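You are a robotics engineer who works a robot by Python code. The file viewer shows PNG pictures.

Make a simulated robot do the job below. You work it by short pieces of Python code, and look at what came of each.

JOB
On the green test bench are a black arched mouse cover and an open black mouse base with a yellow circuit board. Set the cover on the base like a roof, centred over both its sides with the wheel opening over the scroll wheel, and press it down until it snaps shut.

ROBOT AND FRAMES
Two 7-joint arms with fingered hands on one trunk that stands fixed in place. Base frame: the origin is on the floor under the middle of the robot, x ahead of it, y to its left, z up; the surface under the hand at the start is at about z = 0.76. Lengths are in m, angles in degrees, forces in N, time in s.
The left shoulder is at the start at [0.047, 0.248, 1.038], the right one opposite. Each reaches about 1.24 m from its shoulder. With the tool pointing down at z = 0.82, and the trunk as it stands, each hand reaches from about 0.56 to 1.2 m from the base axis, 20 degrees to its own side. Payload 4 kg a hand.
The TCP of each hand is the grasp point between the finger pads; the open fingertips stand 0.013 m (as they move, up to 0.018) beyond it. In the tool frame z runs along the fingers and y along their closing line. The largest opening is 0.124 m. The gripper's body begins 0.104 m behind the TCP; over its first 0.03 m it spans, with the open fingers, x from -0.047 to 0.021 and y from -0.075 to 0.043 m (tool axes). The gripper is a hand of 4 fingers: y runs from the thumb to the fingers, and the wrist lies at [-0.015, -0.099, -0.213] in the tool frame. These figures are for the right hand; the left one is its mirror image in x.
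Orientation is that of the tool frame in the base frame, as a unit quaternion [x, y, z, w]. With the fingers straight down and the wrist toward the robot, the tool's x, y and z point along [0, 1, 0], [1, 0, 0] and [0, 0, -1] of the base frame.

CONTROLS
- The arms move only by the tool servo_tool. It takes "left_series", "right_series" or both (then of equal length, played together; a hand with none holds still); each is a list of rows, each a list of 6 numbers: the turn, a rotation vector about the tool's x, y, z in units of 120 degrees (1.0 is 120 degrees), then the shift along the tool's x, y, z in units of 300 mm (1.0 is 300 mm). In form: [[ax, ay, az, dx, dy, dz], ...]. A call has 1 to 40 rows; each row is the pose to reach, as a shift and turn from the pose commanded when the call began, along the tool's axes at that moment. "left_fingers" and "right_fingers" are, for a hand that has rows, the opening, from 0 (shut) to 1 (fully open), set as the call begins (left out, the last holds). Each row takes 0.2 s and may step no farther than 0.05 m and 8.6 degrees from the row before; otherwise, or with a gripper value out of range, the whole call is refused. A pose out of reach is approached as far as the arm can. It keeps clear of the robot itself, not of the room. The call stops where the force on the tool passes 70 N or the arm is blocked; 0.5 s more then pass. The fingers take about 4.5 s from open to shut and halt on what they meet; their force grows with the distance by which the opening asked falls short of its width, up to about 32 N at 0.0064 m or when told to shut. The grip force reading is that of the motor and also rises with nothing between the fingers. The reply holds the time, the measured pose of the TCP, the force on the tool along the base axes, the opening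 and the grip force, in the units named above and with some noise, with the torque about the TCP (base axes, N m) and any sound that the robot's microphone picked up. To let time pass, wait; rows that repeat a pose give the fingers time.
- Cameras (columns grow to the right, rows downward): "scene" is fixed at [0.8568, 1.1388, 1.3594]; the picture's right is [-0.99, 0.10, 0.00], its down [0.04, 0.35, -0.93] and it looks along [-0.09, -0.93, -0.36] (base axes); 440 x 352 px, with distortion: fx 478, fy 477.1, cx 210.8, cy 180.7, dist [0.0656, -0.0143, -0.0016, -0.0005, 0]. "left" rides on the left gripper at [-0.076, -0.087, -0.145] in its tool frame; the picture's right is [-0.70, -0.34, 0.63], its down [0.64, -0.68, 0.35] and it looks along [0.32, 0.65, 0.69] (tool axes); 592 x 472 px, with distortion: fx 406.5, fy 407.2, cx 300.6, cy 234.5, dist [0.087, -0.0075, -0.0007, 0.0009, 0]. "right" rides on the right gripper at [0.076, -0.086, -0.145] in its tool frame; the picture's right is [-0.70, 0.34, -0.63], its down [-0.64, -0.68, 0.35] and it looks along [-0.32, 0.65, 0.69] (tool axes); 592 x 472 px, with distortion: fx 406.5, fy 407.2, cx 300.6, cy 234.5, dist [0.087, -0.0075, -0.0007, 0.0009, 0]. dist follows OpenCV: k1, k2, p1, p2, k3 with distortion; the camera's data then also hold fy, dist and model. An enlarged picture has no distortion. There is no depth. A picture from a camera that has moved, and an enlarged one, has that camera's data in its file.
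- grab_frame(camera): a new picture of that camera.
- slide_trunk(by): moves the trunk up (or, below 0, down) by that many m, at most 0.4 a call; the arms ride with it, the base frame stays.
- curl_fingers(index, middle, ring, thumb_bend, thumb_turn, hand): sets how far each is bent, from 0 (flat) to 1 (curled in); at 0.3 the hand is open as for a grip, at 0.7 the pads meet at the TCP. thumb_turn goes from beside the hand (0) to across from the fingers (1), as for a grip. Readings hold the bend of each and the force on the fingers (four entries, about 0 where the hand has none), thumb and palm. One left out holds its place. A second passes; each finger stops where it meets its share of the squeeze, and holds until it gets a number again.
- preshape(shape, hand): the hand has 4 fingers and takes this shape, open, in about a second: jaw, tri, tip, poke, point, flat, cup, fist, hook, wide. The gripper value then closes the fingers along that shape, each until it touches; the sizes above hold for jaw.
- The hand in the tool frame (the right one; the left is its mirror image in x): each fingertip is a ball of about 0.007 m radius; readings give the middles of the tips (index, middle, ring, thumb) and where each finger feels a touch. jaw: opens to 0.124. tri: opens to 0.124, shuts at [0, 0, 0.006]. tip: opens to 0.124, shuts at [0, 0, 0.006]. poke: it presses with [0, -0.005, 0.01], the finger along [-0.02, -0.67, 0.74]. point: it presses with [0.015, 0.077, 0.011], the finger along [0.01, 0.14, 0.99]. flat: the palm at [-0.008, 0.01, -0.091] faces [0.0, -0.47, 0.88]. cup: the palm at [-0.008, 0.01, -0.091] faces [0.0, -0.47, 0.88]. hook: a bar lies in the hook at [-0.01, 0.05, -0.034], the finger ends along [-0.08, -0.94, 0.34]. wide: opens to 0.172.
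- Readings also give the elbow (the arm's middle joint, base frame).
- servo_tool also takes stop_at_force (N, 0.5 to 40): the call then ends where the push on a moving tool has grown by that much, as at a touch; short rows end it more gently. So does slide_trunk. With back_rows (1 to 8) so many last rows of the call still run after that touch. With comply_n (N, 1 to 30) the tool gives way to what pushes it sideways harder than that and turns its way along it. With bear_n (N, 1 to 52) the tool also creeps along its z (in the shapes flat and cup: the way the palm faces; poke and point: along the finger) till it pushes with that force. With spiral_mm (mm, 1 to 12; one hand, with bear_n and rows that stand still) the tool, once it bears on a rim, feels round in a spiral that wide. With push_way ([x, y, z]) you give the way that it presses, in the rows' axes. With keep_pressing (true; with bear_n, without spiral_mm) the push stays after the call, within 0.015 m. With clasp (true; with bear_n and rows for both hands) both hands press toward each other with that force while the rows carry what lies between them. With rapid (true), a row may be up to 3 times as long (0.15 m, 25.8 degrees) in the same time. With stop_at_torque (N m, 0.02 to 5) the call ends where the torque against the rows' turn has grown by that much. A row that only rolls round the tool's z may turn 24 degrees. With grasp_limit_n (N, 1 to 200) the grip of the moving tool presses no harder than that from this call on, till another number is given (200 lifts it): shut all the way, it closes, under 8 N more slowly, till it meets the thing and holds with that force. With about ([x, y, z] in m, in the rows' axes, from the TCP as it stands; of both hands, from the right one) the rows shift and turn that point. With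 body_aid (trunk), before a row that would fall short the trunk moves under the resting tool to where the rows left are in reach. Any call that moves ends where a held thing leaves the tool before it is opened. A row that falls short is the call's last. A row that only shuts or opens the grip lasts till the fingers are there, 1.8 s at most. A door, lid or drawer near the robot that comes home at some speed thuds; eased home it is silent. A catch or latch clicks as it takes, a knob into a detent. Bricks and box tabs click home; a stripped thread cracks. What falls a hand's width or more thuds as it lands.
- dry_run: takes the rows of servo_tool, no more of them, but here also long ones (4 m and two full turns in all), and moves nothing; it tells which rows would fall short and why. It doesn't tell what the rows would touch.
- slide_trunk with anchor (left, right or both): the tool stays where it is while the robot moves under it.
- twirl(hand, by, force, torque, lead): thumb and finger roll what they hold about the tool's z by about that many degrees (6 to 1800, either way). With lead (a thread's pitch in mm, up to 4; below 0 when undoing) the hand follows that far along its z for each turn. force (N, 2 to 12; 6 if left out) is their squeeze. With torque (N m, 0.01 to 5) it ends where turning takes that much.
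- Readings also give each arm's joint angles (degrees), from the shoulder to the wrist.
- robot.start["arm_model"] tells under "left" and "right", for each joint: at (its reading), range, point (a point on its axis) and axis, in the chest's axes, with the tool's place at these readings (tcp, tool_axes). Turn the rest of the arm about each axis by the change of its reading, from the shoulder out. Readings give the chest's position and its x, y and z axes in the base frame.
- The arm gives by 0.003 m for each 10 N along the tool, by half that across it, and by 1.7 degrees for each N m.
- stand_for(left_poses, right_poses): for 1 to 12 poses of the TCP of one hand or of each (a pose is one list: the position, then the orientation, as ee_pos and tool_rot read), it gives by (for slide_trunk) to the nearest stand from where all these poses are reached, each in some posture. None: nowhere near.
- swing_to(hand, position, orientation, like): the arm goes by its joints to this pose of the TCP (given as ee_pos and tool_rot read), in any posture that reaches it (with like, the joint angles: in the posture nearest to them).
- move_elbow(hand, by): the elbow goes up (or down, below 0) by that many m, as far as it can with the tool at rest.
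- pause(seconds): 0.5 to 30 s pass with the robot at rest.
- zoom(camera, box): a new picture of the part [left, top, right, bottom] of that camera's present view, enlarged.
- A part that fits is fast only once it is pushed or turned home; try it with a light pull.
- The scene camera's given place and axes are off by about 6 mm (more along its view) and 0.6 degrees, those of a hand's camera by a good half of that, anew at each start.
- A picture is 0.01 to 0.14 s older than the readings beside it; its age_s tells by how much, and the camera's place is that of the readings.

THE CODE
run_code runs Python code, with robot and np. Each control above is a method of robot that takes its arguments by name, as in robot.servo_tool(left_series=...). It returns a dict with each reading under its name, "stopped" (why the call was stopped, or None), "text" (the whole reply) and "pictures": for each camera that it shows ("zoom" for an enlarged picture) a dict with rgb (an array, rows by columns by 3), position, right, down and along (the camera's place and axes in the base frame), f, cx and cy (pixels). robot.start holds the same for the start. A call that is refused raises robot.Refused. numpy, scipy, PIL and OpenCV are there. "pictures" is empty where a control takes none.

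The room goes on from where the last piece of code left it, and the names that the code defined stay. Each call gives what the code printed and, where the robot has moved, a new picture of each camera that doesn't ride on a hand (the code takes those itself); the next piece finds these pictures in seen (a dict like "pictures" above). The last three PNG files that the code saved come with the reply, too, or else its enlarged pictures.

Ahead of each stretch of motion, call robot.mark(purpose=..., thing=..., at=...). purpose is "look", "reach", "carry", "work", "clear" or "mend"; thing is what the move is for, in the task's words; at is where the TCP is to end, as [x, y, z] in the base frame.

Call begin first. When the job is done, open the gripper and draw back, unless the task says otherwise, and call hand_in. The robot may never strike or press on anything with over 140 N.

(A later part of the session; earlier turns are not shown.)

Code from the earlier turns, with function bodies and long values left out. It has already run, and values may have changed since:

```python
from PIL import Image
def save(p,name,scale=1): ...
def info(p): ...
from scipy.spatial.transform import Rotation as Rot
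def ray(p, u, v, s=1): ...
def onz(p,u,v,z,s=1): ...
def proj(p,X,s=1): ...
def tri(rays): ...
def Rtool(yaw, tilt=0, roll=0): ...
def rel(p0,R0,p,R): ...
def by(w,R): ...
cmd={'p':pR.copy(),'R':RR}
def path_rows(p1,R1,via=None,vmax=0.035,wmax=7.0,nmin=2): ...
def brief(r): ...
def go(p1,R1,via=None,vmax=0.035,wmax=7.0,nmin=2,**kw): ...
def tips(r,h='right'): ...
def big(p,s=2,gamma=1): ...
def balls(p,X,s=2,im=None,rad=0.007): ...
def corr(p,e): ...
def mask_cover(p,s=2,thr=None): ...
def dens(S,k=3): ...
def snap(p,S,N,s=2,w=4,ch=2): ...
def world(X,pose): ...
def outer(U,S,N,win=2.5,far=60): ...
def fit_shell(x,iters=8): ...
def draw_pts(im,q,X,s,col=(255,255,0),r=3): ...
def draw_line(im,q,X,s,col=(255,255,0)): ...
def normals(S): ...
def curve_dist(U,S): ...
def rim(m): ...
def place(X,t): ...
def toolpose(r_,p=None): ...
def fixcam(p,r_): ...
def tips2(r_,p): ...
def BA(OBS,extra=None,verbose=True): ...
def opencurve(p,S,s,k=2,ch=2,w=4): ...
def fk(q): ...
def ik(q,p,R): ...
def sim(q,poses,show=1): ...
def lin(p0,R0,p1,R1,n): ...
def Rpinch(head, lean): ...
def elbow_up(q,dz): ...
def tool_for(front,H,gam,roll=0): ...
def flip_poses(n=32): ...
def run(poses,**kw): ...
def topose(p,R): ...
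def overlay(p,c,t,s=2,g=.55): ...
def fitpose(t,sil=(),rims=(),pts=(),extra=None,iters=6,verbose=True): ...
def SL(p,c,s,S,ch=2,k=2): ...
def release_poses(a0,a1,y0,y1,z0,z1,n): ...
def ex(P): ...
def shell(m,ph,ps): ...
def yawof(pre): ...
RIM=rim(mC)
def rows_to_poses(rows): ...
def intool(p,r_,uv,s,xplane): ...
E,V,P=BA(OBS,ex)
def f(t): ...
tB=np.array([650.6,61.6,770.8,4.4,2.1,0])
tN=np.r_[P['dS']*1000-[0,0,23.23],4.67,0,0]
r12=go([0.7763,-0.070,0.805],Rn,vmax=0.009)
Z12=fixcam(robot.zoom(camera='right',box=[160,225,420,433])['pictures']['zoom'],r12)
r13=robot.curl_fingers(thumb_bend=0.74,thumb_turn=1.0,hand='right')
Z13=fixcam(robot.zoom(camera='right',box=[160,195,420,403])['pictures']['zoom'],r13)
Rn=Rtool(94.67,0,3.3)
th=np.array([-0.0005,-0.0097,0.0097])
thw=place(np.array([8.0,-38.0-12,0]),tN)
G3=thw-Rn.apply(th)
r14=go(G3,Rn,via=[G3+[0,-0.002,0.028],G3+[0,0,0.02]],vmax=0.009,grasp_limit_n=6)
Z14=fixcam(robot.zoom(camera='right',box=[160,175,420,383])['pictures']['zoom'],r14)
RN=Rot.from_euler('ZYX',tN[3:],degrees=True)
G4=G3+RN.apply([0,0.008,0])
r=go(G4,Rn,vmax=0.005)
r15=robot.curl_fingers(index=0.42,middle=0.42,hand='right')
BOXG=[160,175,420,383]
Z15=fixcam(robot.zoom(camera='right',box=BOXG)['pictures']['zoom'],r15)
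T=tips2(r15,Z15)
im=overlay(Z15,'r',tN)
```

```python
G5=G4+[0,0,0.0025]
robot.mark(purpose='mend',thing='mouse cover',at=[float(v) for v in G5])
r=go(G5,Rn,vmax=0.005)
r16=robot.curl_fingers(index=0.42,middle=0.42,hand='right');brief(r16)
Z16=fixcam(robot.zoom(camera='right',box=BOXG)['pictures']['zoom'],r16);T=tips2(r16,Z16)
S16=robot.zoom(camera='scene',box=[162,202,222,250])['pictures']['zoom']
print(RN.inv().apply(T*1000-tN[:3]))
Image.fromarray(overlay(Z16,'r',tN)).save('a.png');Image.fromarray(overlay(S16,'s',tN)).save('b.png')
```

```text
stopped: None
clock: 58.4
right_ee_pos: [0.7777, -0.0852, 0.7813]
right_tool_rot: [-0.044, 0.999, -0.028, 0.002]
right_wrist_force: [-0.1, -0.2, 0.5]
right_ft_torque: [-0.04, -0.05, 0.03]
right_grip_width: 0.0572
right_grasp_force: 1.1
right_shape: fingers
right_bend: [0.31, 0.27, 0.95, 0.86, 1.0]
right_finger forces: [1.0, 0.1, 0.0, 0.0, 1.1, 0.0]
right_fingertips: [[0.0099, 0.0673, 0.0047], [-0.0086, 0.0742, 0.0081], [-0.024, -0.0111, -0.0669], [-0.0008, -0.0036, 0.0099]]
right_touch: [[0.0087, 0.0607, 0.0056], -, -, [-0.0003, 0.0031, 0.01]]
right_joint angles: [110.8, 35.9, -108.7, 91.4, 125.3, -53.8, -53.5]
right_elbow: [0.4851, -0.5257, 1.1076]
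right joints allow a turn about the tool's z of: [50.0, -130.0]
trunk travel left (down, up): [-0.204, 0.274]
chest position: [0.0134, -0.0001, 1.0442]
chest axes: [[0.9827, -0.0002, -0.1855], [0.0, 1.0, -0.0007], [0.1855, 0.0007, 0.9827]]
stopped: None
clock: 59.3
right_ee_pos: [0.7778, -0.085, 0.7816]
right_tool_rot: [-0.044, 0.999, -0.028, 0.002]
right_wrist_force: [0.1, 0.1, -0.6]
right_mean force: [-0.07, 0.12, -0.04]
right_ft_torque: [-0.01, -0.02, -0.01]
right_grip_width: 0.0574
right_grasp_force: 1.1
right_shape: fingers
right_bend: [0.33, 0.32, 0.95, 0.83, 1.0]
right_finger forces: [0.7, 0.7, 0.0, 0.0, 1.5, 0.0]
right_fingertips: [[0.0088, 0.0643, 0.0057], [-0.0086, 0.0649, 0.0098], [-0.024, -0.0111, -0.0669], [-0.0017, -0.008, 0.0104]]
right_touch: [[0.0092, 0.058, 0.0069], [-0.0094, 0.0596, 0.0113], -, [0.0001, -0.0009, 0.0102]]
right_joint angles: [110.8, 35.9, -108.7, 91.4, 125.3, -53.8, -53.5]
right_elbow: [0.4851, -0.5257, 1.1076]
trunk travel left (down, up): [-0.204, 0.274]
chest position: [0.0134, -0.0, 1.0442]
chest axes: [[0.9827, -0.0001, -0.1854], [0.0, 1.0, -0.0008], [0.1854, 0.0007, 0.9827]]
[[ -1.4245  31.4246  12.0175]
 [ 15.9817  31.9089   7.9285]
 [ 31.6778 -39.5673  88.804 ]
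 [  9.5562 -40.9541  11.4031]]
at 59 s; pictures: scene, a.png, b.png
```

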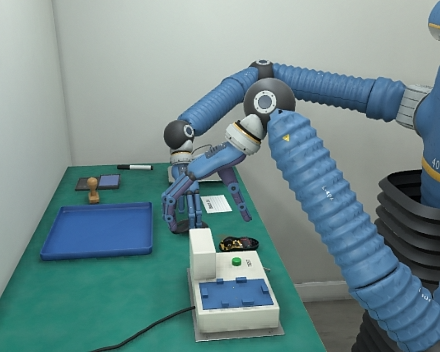

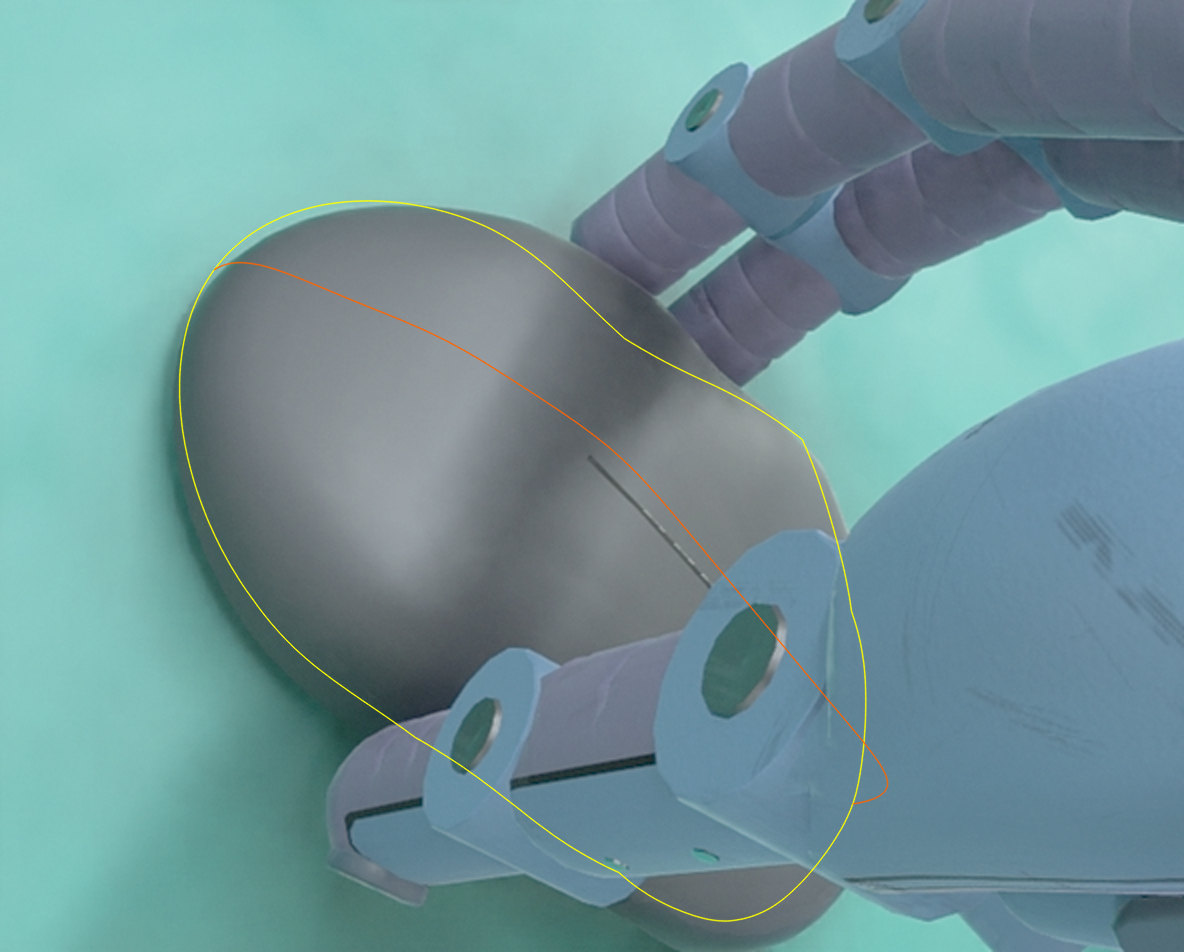

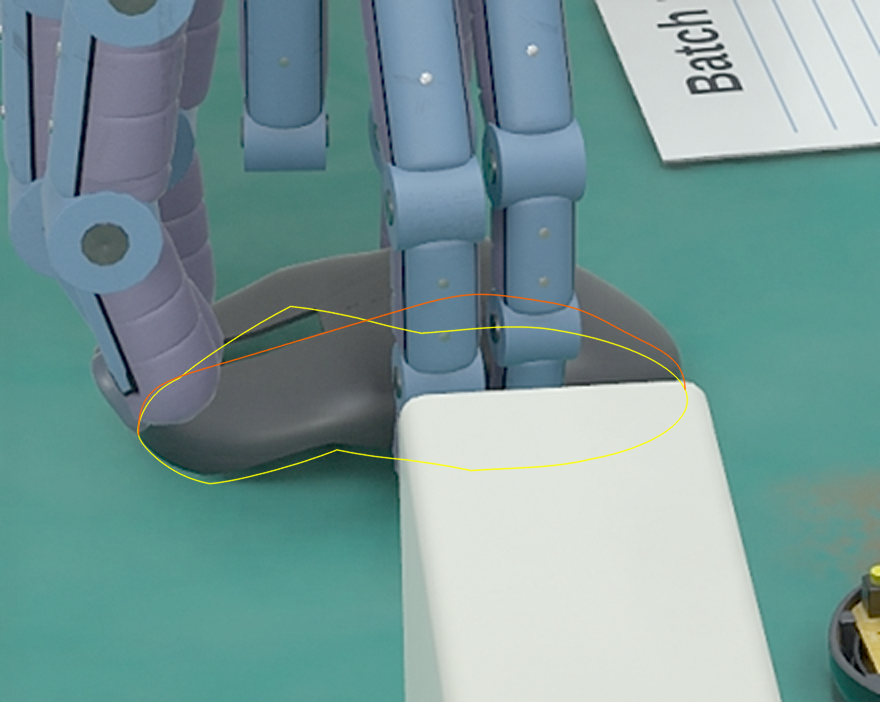

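```python
r17=robot.curl_fingers(index=0.45,middle=0.45,thumb_bend=0.92,hand='right');brief(r17)
Z17=fixcam(robot.zoom(camera='right',box=BOXG)['pictures']['zoom'],r17);T=tips2(r17,Z17)
S17=robot.zoom(camera='scene',box=[162,202,222,250])['pictures']['zoom']
print(RN.inv().apply(T*1000-tN[:3]))
Image.fromarray(overlay(Z17,'r',tN)).save('a.png');Image.fromarray(overlay(S17,'s',tN)).save('b.png')
```

```text
stopped: None
clock: 60.2
right_ee_pos: [0.7778, -0.0852, 0.7814]
right_tool_rot: [-0.044, 0.999, -0.028, 0.002]
right_wrist_force: [0.5, 0.4, -0.2]
right_mean force: [0.15, 0.0, -0.3]
right_ft_torque: [-0.02, -0.03, -0.02]
right_grip_width: 0.0556
right_grasp_force: 6.1
right_shape: fingers
right_bend: [0.34, 0.32, 0.95, 0.82, 1.0]
right_finger forces: [2.3, 3.2, 0.0, 0.0, 5.7, 0.0]
right_fingertips: [[0.0087, 0.0625, 0.0062], [-0.0089, 0.0639, 0.0087], [-0.024, -0.0111, -0.0669], [-0.0027, -0.0072, 0.0106]]
right_touch: [[0.0086, 0.0587, 0.0069], [-0.0093, 0.0593, 0.009], -, [-0.0031, -0.0003, 0.0091]]
right_joint angles: [110.8, 35.9, -108.8, 91.4, 125.3, -53.8, -53.5]
right_elbow: [0.4851, -0.5257, 1.1076]
trunk travel left (down, up): [-0.204, 0.274]
chest position: [0.0134, -0.0, 1.0442]
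chest axes: [[0.9826, -0.0001, -0.1855], [0.0, 1.0, -0.0007], [0.1855, 0.0007, 0.9826]]
[[ -1.3245  29.3984  11.4017]
 [ 16.272   30.7702   8.8617]
 [ 31.6747 -39.7473  88.6014]
 [ 10.5325 -40.3628  10.9626]]
at 60 s; pictures: scene, a.png, b.png
```

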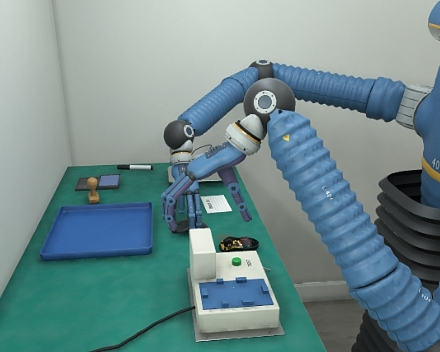

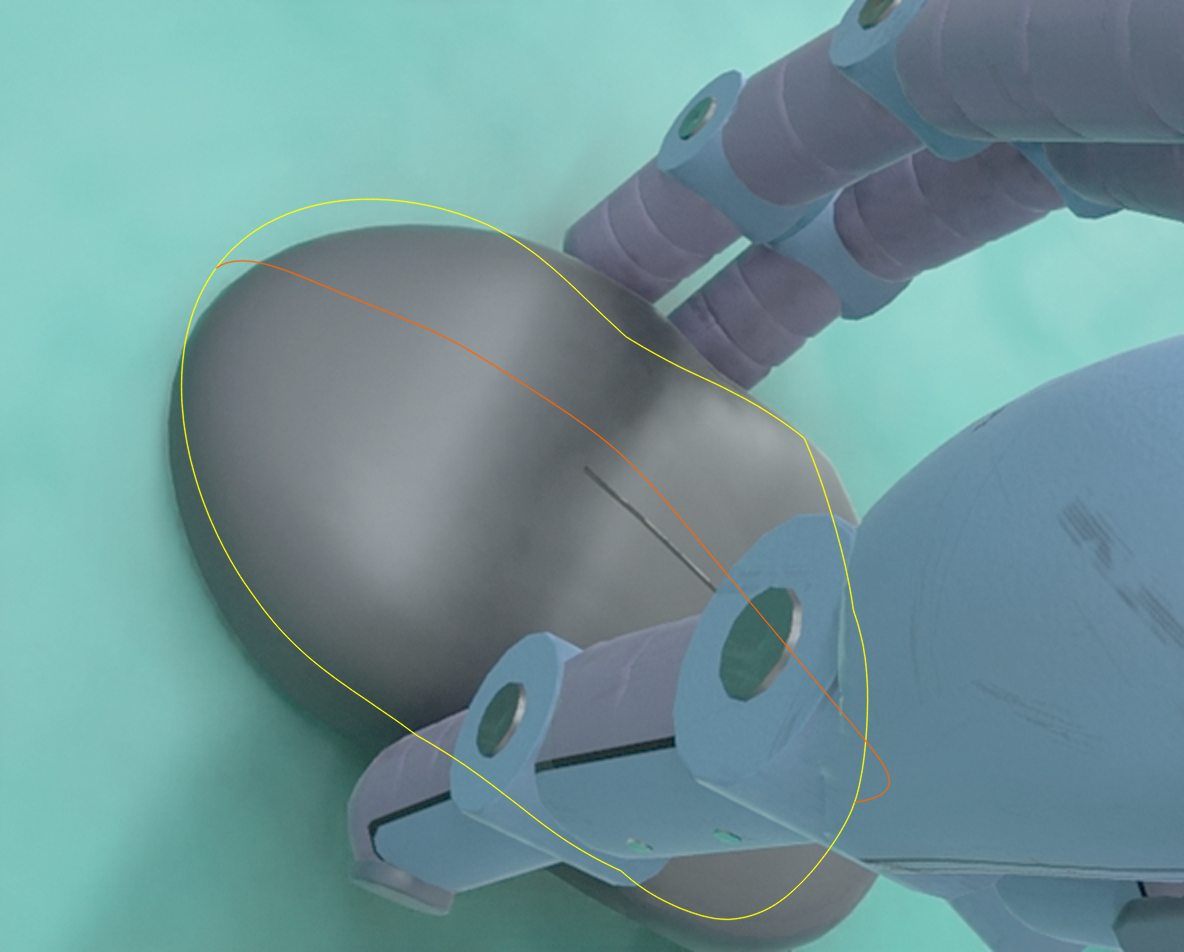

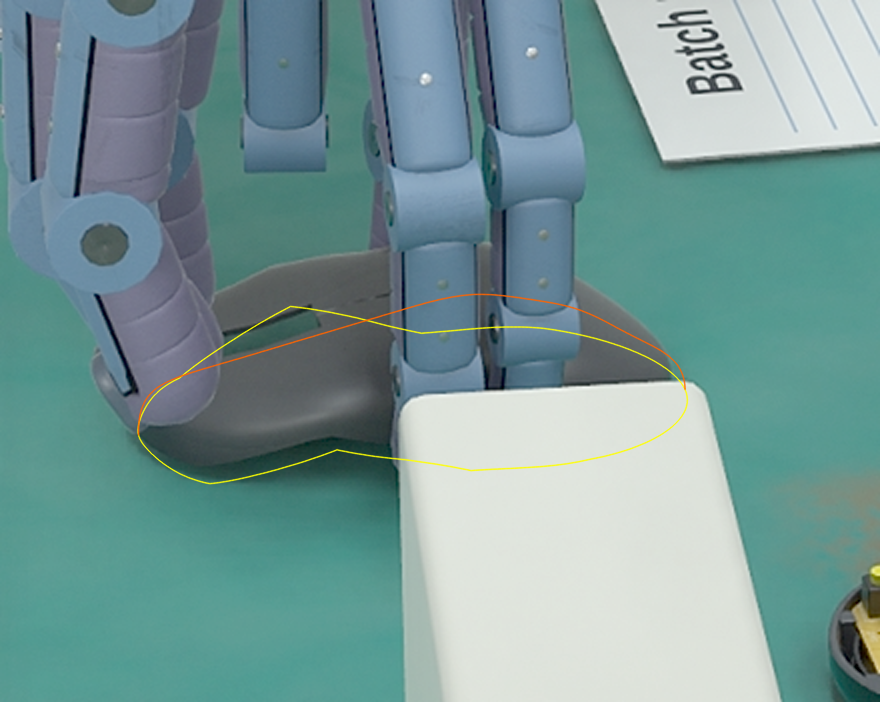

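```python
G6=G5+[-0.002,0.003,0.016]
robot.mark(purpose='carry',thing='mouse cover',at=[0.66,0.035,0.792])
r18=go(G6,Rn,vmax=0.005)
Z18=fixcam(robot.zoom(camera='right',box=[170,200,420,400])['pictures']['zoom'],r18)
S18=robot.zoom(camera='scene',box=[162,198,222,246])['pictures']['zoom']
Image.fromarray(big(Z18,2,.6)).save('a.png');Image.fromarray(big(S18,3,.6)).save('b.png')
```

```text
stopped: None
clock: 61.6
right_ee_pos: [0.7756, -0.0807, 0.7983]
right_tool_rot: [-0.044, 0.999, -0.028, 0.002]
right_wrist_force: [1.1, -0.3, -0.7]
right_ft_torque: [0.02, 0.0, 0.02]
right_grip_width: 0.0553
right_grasp_force: 5.4
right_shape: fingers
right_bend: [0.34, 0.32, 0.95, 0.83, 1.0]
right_finger forces: [2.4, 3.1, 0.1, 0.0, 5.6, 0.0]
right_fingertips: [[0.009, 0.062, 0.0054], [-0.0089, 0.0639, 0.0087], [-0.024, -0.0111, -0.0669], [-0.0038, -0.006, 0.0088]]
right_touch: [[0.009, 0.0575, 0.0074], [-0.0101, 0.0592, 0.0101], -, [-0.0033, -0.0009, 0.0103]]
right_joint angles: [111.5, 35.9, -108.0, 91.8, 125.3, -54.6, -52.4]
right_elbow: [0.4831, -0.5238, 1.1119]
right joints allow a turn about the tool's z of: [50.0, -130.0]
trunk travel left (down, up): [-0.204, 0.274]
chest position: [0.0134, -0.0, 1.0442]
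chest axes: [[0.9826, -0.0001, -0.1855], [0.0, 1.0, -0.0007], [0.1855, 0.0007, 0.9826]]
at 62 s; pictures: scene, a.png, b.png
```

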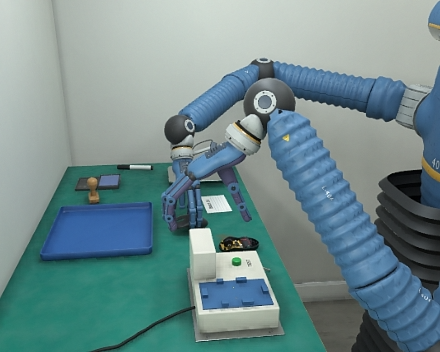

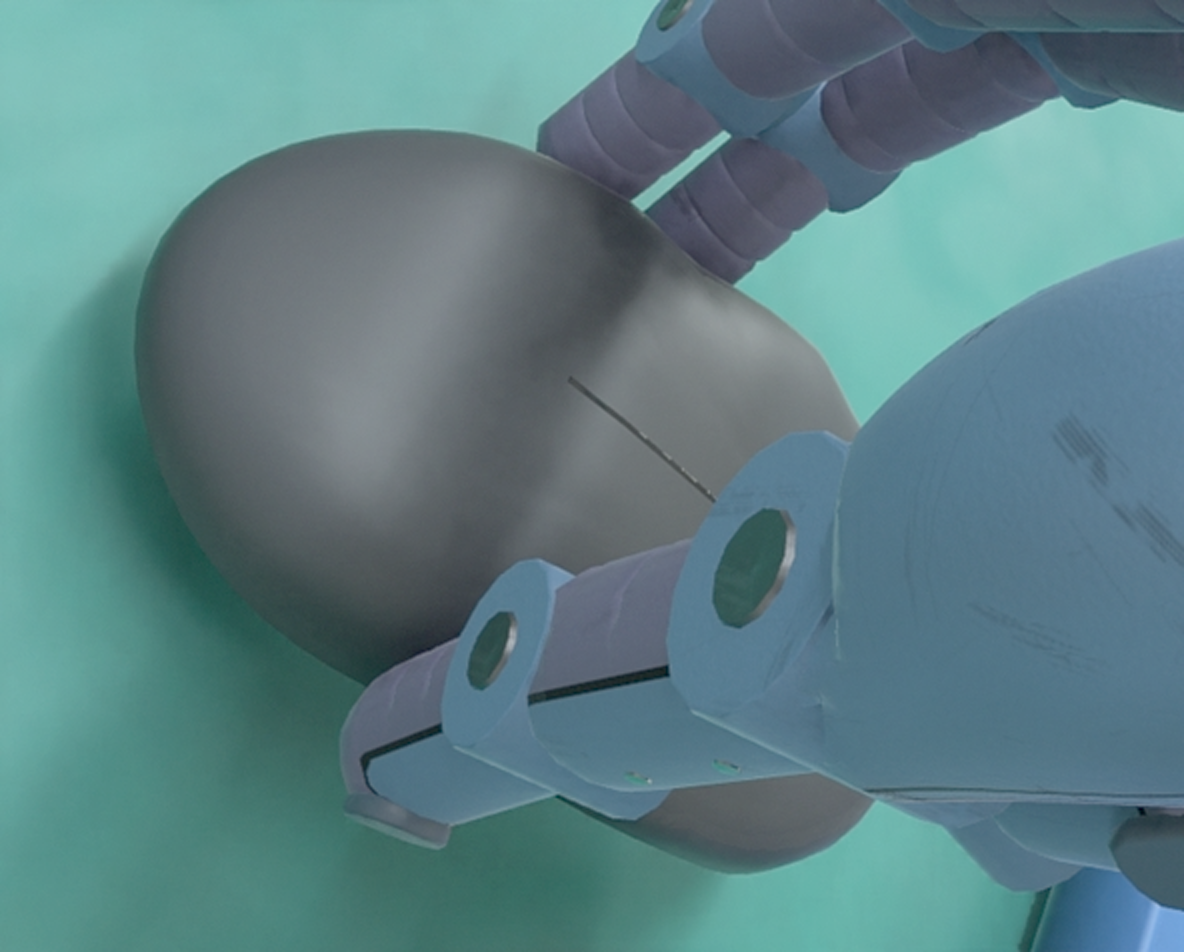

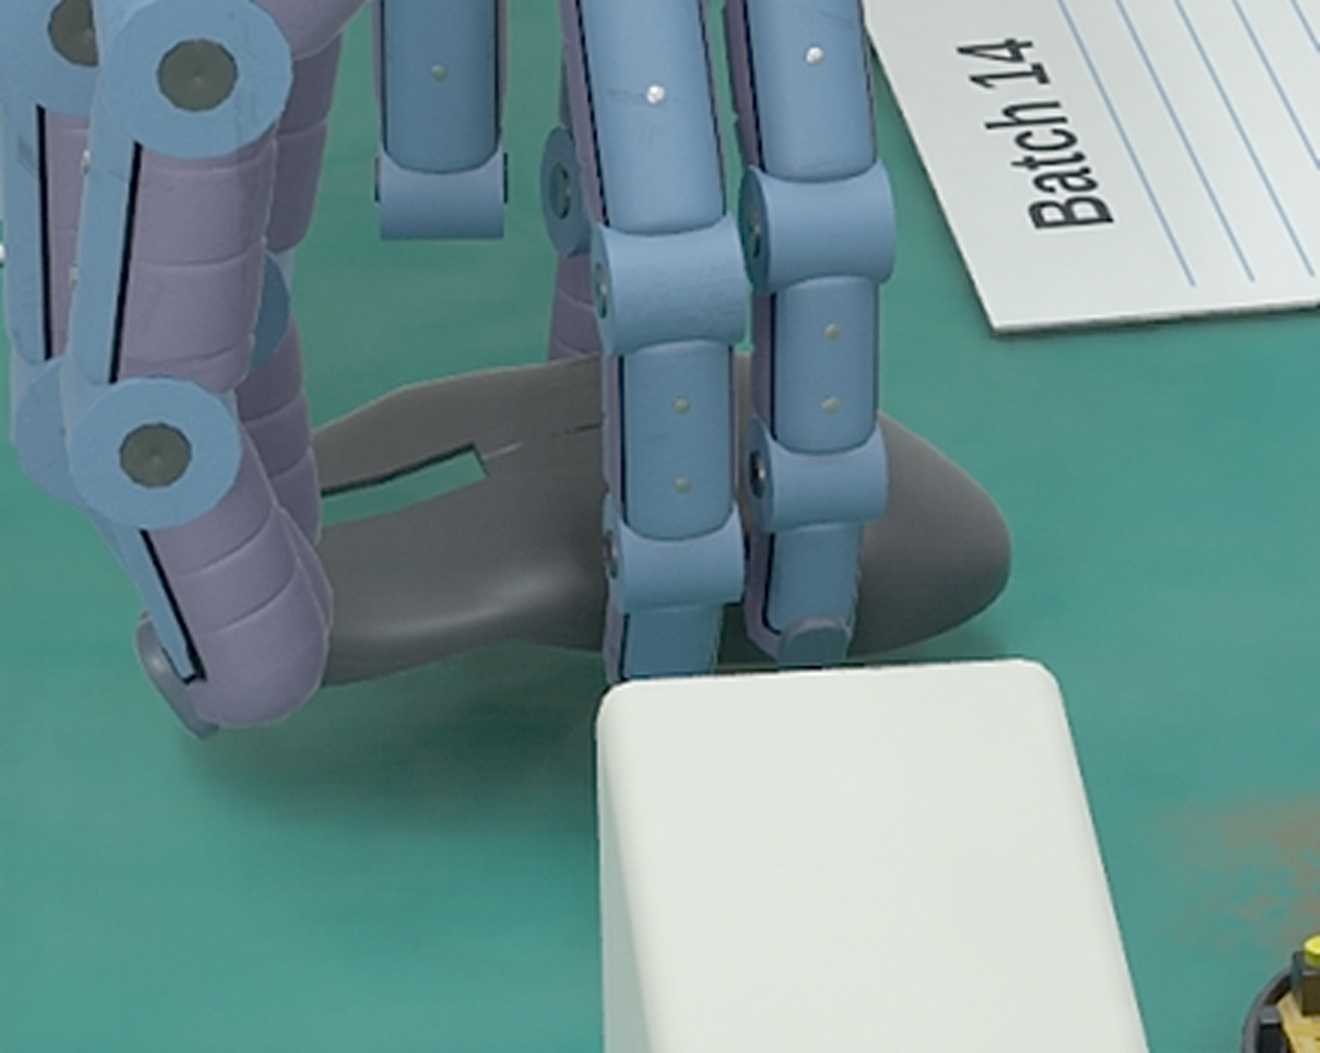

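```python
t18=fitpose(tN+[0,-2,17,2,-4,0],sil=[SL(Z18,'r',2,[(350,678),(290,640),(230,582),(180,512),(147,425),(135,340),(150,260),(200,193),(280,147),(370,130),(450,132),(525,149)],ch=1),
SL(Z18,'r',2,[(745,293),(785,322),(818,355),(838,392),(853,420)],ch=1),SL(Z18,'r',2,[(866,810),(835,843),(790,866),(740,874),(690,862),(630,836),(570,805)],ch=1),
SL(S18,'s',3,[(325,425),(400,388),(470,371),(540,364)],ch=1),SL(S18,'s',3,[(890,416),(950,460),(995,508),(1011,555),(995,598),(940,632),(870,651)],ch=1),SL(S18,'s',3,[(595,652),(550,648),(500,644),(420,668),(335,686)],ch=1)],
pts=[(Z18,'r',2,'cS',(569,379)),(S18,'s',3,'cRR',(475,442)),(S18,'s',3,'cRL',(490,475))])
t17=fitpose(tN+[0,-5,2,2,-3,0],sil=[SL(Z17,'r',2,[(290,692),(240,640),(200,572),(175,490),(170,410),(195,330),(250,268),(320,236),(410,225),(490,230),(555,246)],ch=1),
SL(Z17,'r',2,[(760,398),(800,432),(828,462),(853,512)],ch=1),SL(Z17,'r',2,[(872,885),(845,920),(805,944)],ch=1),SL(Z17,'r',2,[(690,937),(630,912),(570,878)],ch=1),
SL(S17,'s',2,[(222,291),(270,267),(320,255),(365,251)],ch=1),SL(S17,'s',2,[(585,266),(640,310),(675,355)],ch=1),SL(S17,'s',2,[(385,441),(330,437),(270,455),(205,465),(160,450)],ch=1)],
pts=[(Z17,'r',2,'cS',(585,468)),(S17,'s',2,'cRR',(311,304)),(S17,'s',2,'cRL',(321,326))])
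def inhand(t,r_,p):
    t_,Rq=toolpose(r_,p);Rc=Rot.from_euler('ZYX',t[3:],degrees=True)
    print('tips in cover frame',Rc.inv().apply(tips2(r_,p)[[0,1,3]]*1000-t[:3]).round(1).tolist())
    return Rq.inv().apply(t[:3]/1000-t_),Rq.inv()*Rc
a=inhand(t17,r17,Z17);b=inhand(t18,r18,Z18);print(a[0],b[0],(a[1].inv()*b[1]).as_rotvec(degrees=True))
Image.fromarray(overlay(Z18,'r',t18)).save('a.png');Image.fromarray(overlay(S18,'s',t18)).save('b.png')
```

```text
pose [769.1983 -53.5791 777.6429   8.5634  -2.0677  -0.8956] cost 20.9 92 sd [0.0811 0.1064 0.1056 0.199  0.1639 0.221 ]
pose [769.455  -58.3984 761.3409   6.4129  -1.0594  -0.9843] cost 26.8 78 sd [0.1019 0.1544 0.2035 0.3327 0.2987 0.246 ]
tips in cover frame [[-1.7, 34.5, 11.0], [15.9, 35.4, 8.1], [8.0, -35.6, 9.1]]
tips in cover frame [[-2.4, 34.1, 12.3], [15.5, 34.7, 8.3], [6.1, -34.7, 11.5]]
[0.006  0.0285 0.0185] [0.0041 0.0287 0.019 ] [ 0.2096 -1.0745  2.2292]
at 62 s; pictures: a.png, b.png
```

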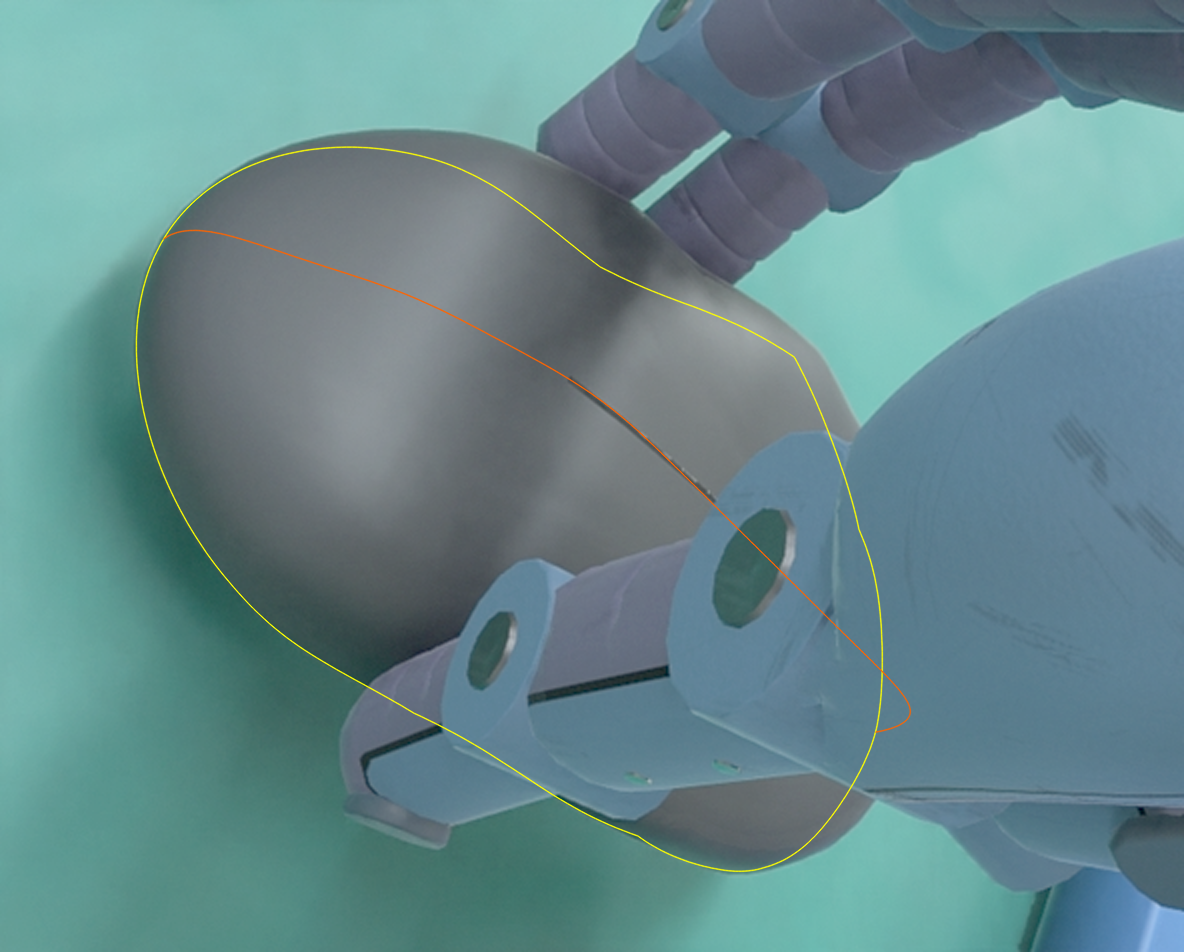

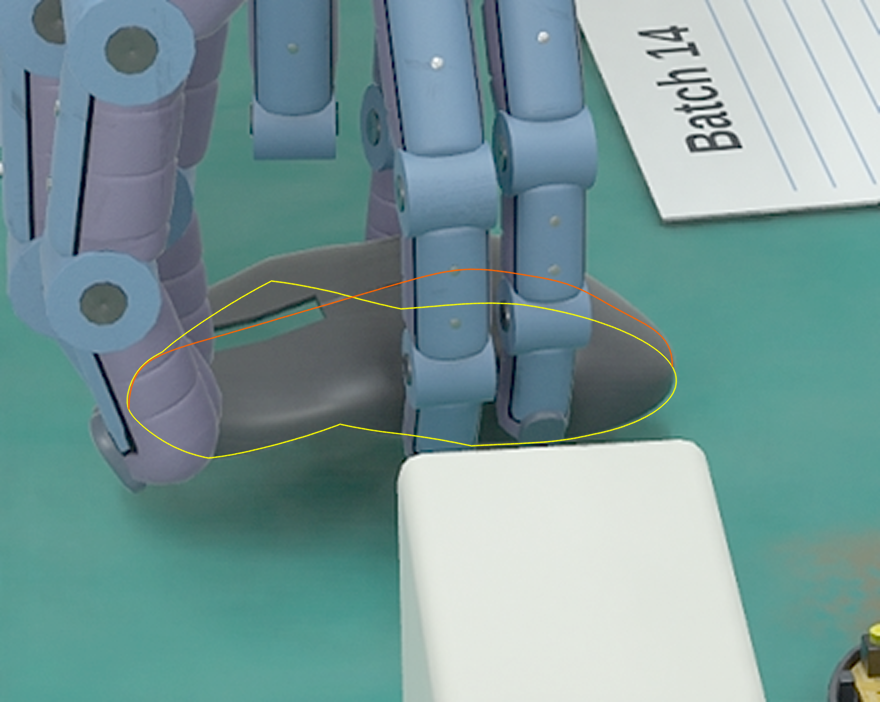

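```python
def toolfor(t,ih):
    Rc=Rot.from_euler('ZYX',t[3:],degrees=True);Rt=Rc*ih[1].inv();return np.array(t[:3])/1000-Rt.apply(ih[0]),Rt
ih=b
tW=np.array([690,-22,783,4.4,2.1,0.]);p_,R_=toolfor(tW,ih);print(p_,R_.as_matrix())
robot.mark(purpose='carry',thing='mouse cover',at=[float(v) for v in toolfor(tB,ih)[0]])
r19=go(p_,R_,vmax=0.018)
BOXH=[170,200,420,400]
Z19=fixcam(robot.zoom(camera='right',box=BOXH)['pictures']['zoom'],r19)
S19=robot.zoom(camera='scene',box=[192,202,252,250])['pictures']['zoom']
def predicted(r_,p,ih):
    t_,Rq=toolpose(r_,p);return topose(t_+Rq.apply(ih[0]),Rq*ih[1])
t19=predicted(r19,Z19,ih);print(t19)
Image.fromarray(overlay(Z19,'r',t19)).save('a.png');Image.fromarray(overlay(S19,'s',t19,3)).save('b.png')
```

```text
[ 0.6959 -0.0497  0.803 ] [[-0.9973 -0.0174 -0.0713]
 [-0.014   0.9988 -0.0474]
 [ 0.072  -0.0463 -0.9963]]
stopped: None
clock: 63.5
right_ee_pos: [0.6962, -0.0489, 0.8028]
right_tool_rot: [-0.011, 0.999, -0.022, -0.036]
right_wrist_force: [0.1, 0.1, -0.1]
right_ft_torque: [0.0, -0.02, -0.02]
right_grip_width: 0.0554
right_grasp_force: 5.2
right_shape: fingers
right_bend: [0.34, 0.32, 0.95, 0.83, 1.0]
right_finger forces: [2.2, 3.2, 0.0, 0.1, 5.5, 0.1]
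right_fingertips: [[0.009, 0.062, 0.0054], [-0.0089, 0.0639, 0.0087], [-0.024, -0.0111, -0.0669], [-0.0055, -0.0071, 0.0087]]
right_touch: [[0.0095, 0.0572, 0.0077], [-0.0108, 0.0597, 0.0106], -, [-0.004, -0.001, 0.0096]]
right_joint angles: [114.8, 37.2, -110.5, 102.4, 124.2, -49.5, -39.9]
right_elbow: [0.4721, -0.5348, 1.1336]
right joints allow a turn about the tool's z of: [210.0, -150.0]
trunk travel left (down, up): [-0.204, 0.274]
chest position: [0.0142, 0.0015, 1.0433]
chest axes: [[0.9824, -0.0002, -0.1867], [0.0, 1.0, -0.0008], [0.1867, 0.0008, 0.9824]]
[690.0837 -21.1583 782.8945   4.7932   2.1261   0.1883]
at 64 s; pictures: scene, a.png, b.png
```

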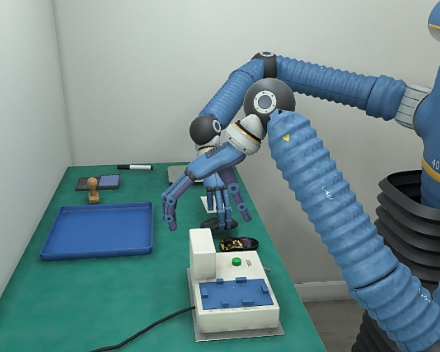

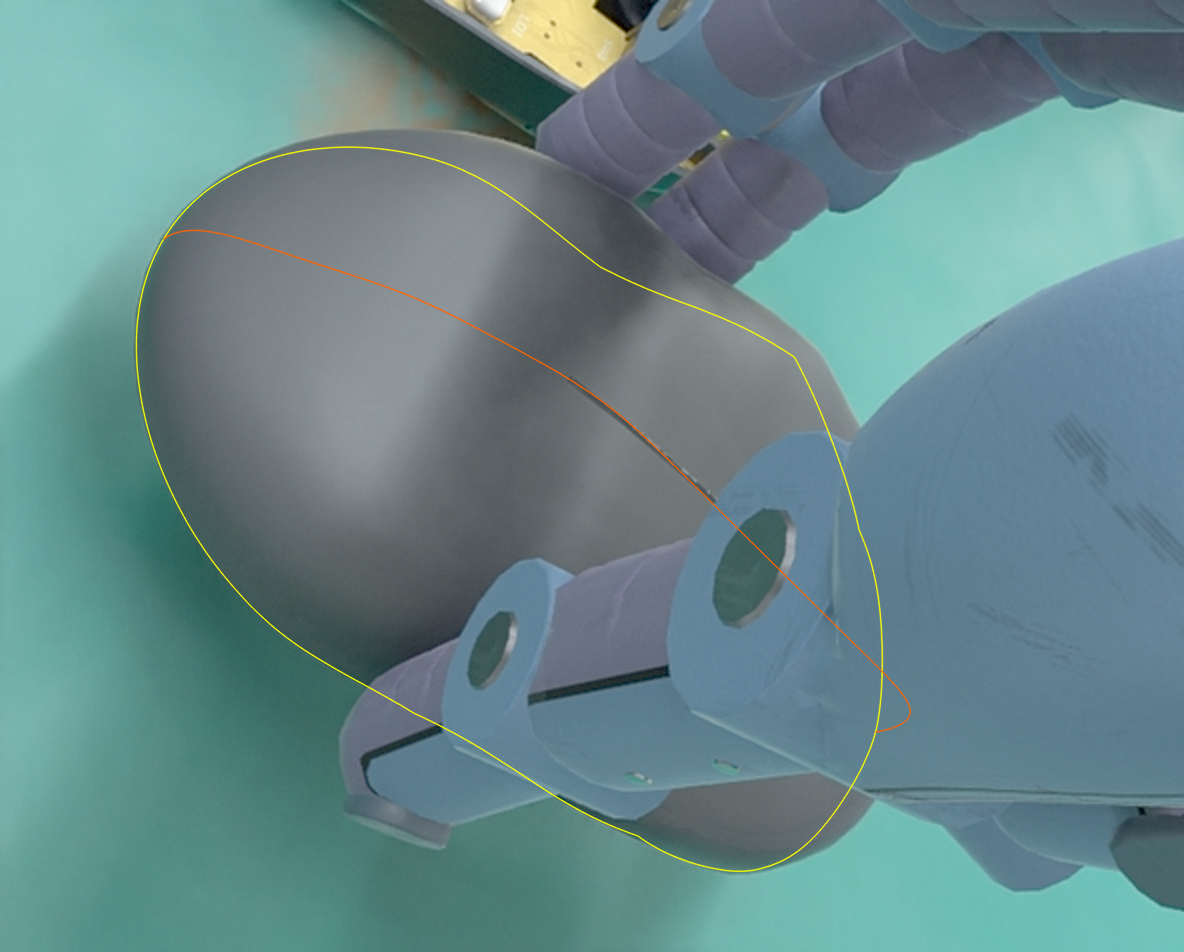

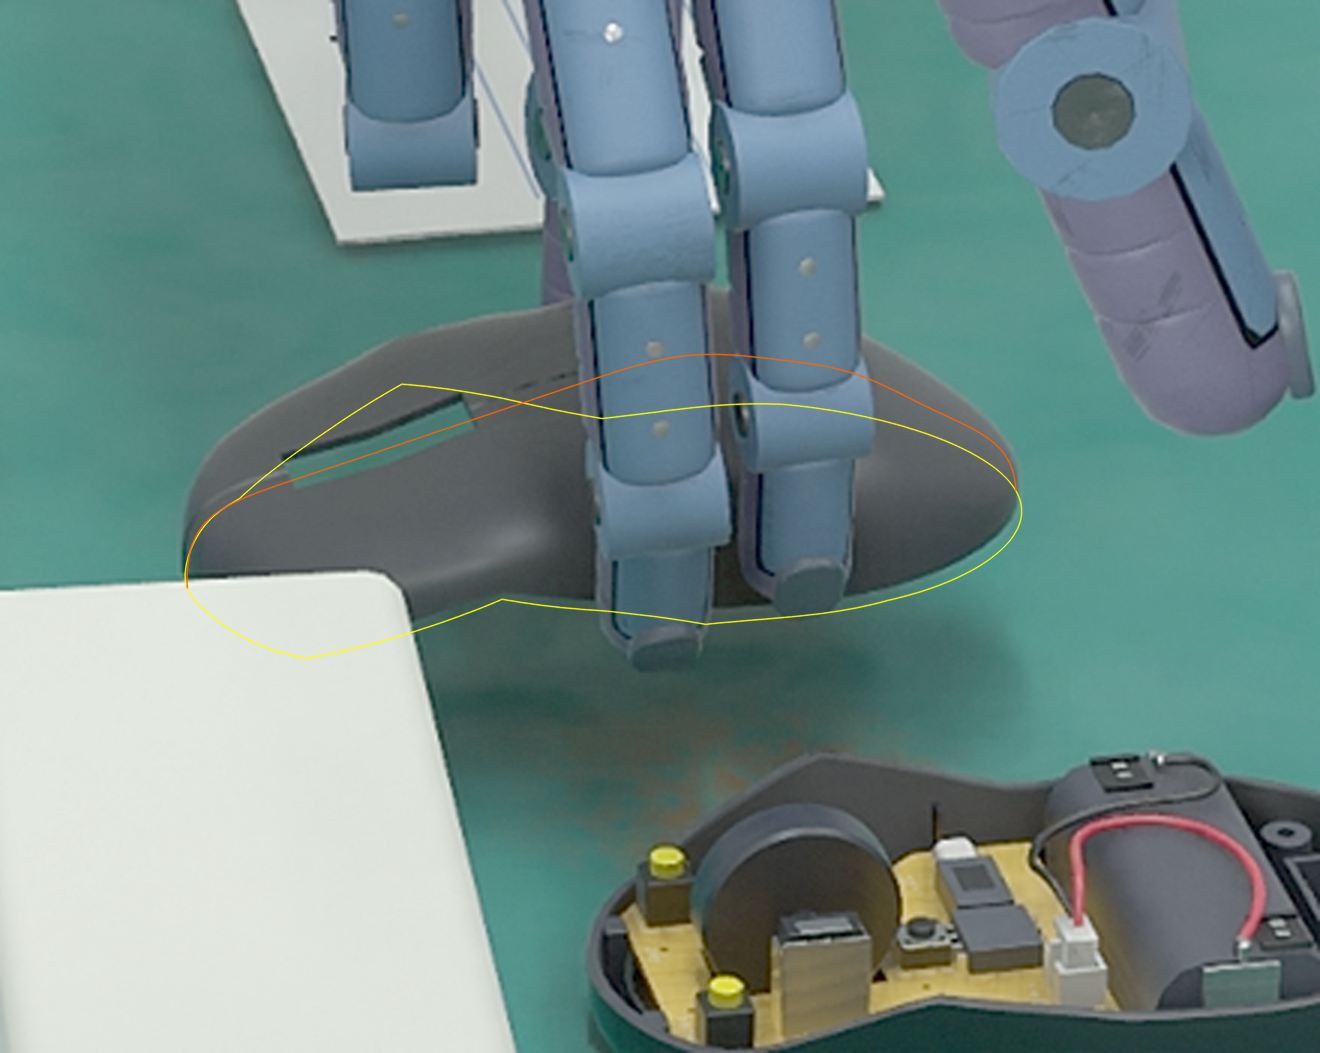

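```python
HS=[[(350,678),(290,640),(230,582),(180,512),(147,425),(135,340),(150,260),(200,193),(280,147),(370,130),(450,132)],[(745,293),(785,322),(818,355),(838,392),(853,420)],[(866,810),(835,843),(790,866),(740,874),(690,862),(630,836),(570,805)]]
t19=fitpose(t19,sil=[SL(Z19,'r',2,S,ch=1) for S in HS]+[SL(S19,'s',3,[(182,560),(190,500),(222,440),(300,388),(400,338),(470,320),(535,310)],ch=1),SL(S19,'s',3,[(875,342),(940,385),(995,435),(1020,490),(1000,540),(940,578),(860,601)],ch=1),SL(S19,'s',3,[(590,602),(550,598),(505,592),(420,620)],ch=1)],
pts=[(Z19,'r',2,'cS',(569,379)),(S19,'s',3,'cRR',(463,393)),(S19,'s',3,'cRL',(478,426)),(S19,'s',3,'cFR',(280,456)),(S19,'s',3,'cFL',(295,489))])
b2=inhand(t19,r19,Z19);print(b[0],b2[0],(b[1].inv()*b2[1]).as_rotvec(degrees=True))
ih=(0.35*b[0]+0.65*b2[0],Rot.concatenate([b[1],b2[1]]).mean(weights=[.35,.65]))
pS,RS=toolfor(tB,ih);print(pS)
HV=pS+[0,0,0.015];via=[cmd['p']+[-0.015,0.005,0.028],HV+[0,-0.004,0.022]]
PS_=rows_to_poses(path_rows(HV,RS,via=via,vmax=0.016))
for p,R in PS_: print((p+R.apply(ih[0])).round(4))
robot.mark(purpose='carry',thing='mouse cover',at=[float(v) for v in pS])
r20=go(HV,RS,via=via,vmax=0.016)
BOXH2=[130,200,420,432];BOXB=[205,210,269,261]
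Z20=fixcam(robot.zoom(camera='right',box=BOXH2)['pictures']['zoom'],r20)
S20=robot.zoom(camera='scene',box=BOXB)['pictures']['zoom']
t20=predicted(r20,Z20,ih);print(t20)
def both(p,c,t,s):
    im=overlay(p,c,t,s);draw_line(im,corr(p,E[c]),place(RIM,tB),s,(255,0,255));return im
Image.fromarray(both(Z20,'r',t20,2.5)).save('a.png');Image.fromarray(both(S20,'s',t20,3)).save('b.png')
```

```text
pose [689.965  -21.7408 783.7561   4.7189   1.8189  -0.1798] cost 23.2 98 sd [0.0743 0.087  0.083  0.1887 0.1386 0.1748]
tips in cover frame [[-2.2, 34.6, 11.7], [15.7, 35.2, 7.6], [8.1, -35.4, 10.4]]
[0.0041 0.0287 0.019 ] [0.0043 0.0281 0.0182] [-0.3656 -0.3072 -0.0742]
[0.6567 0.0342 0.7901]
[ 0.6881 -0.0214  0.7868]
[ 0.6846 -0.0183  0.7917]
[ 0.6798 -0.0117  0.7969]
[ 0.6739 -0.0011  0.801 ]
[0.6677 0.0126 0.8032]
[0.6618 0.0274 0.8031]
[0.6568 0.041  0.8008]
[0.6534 0.0514 0.7969]
[0.6515 0.0578 0.7924]
[0.6507 0.0608 0.7884]
[0.6506 0.0616 0.7858]
stopped: None
clock: 66.2
right_ee_pos: [0.6562, 0.0342, 0.8055]
right_tool_rot: [-0.011, 0.999, -0.022, -0.037]
right_wrist_force: [0.0, -0.1, 0.6]
right_ft_torque: [0.0, 0.01, 0.03]
right_grip_width: 0.0554
right_grasp_force: 5.6
right_shape: fingers
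right_bend: [0.34, 0.32, 0.95, 0.83, 1.0]
right_finger forces: [2.2, 3.1, 0.0, 0.1, 5.5, 0.1]
right_fingertips: [[0.009, 0.062, 0.0054], [-0.0089, 0.0639, 0.0087], [-0.024, -0.0111, -0.0669], [-0.0055, -0.0071, 0.0087]]
right_touch: [[0.0091, 0.0574, 0.0072], [-0.0104, 0.0593, 0.0096], -, [-0.0039, -0.0004, 0.0103]]
right_joint angles: [116.6, 30.3, -112.1, 105.4, 121.7, -43.5, -30.8]
right_elbow: [0.499, -0.4809, 1.1597]
right joints allow a turn about the tool's z of: [30.0, -150.0]
trunk travel left (down, up): [-0.204, 0.274]
chest position: [0.0148, 0.0003, 1.0438]
chest axes: [[0.9828, -0.0002, -0.1845], [0.0, 1.0, -0.0013], [0.1845, 0.0013, 0.9828]]
[649.9531  61.5443 786.1452   4.7969   2.0121  -0.0825]
at 66 s; pictures: scene, a.png, b.png
```

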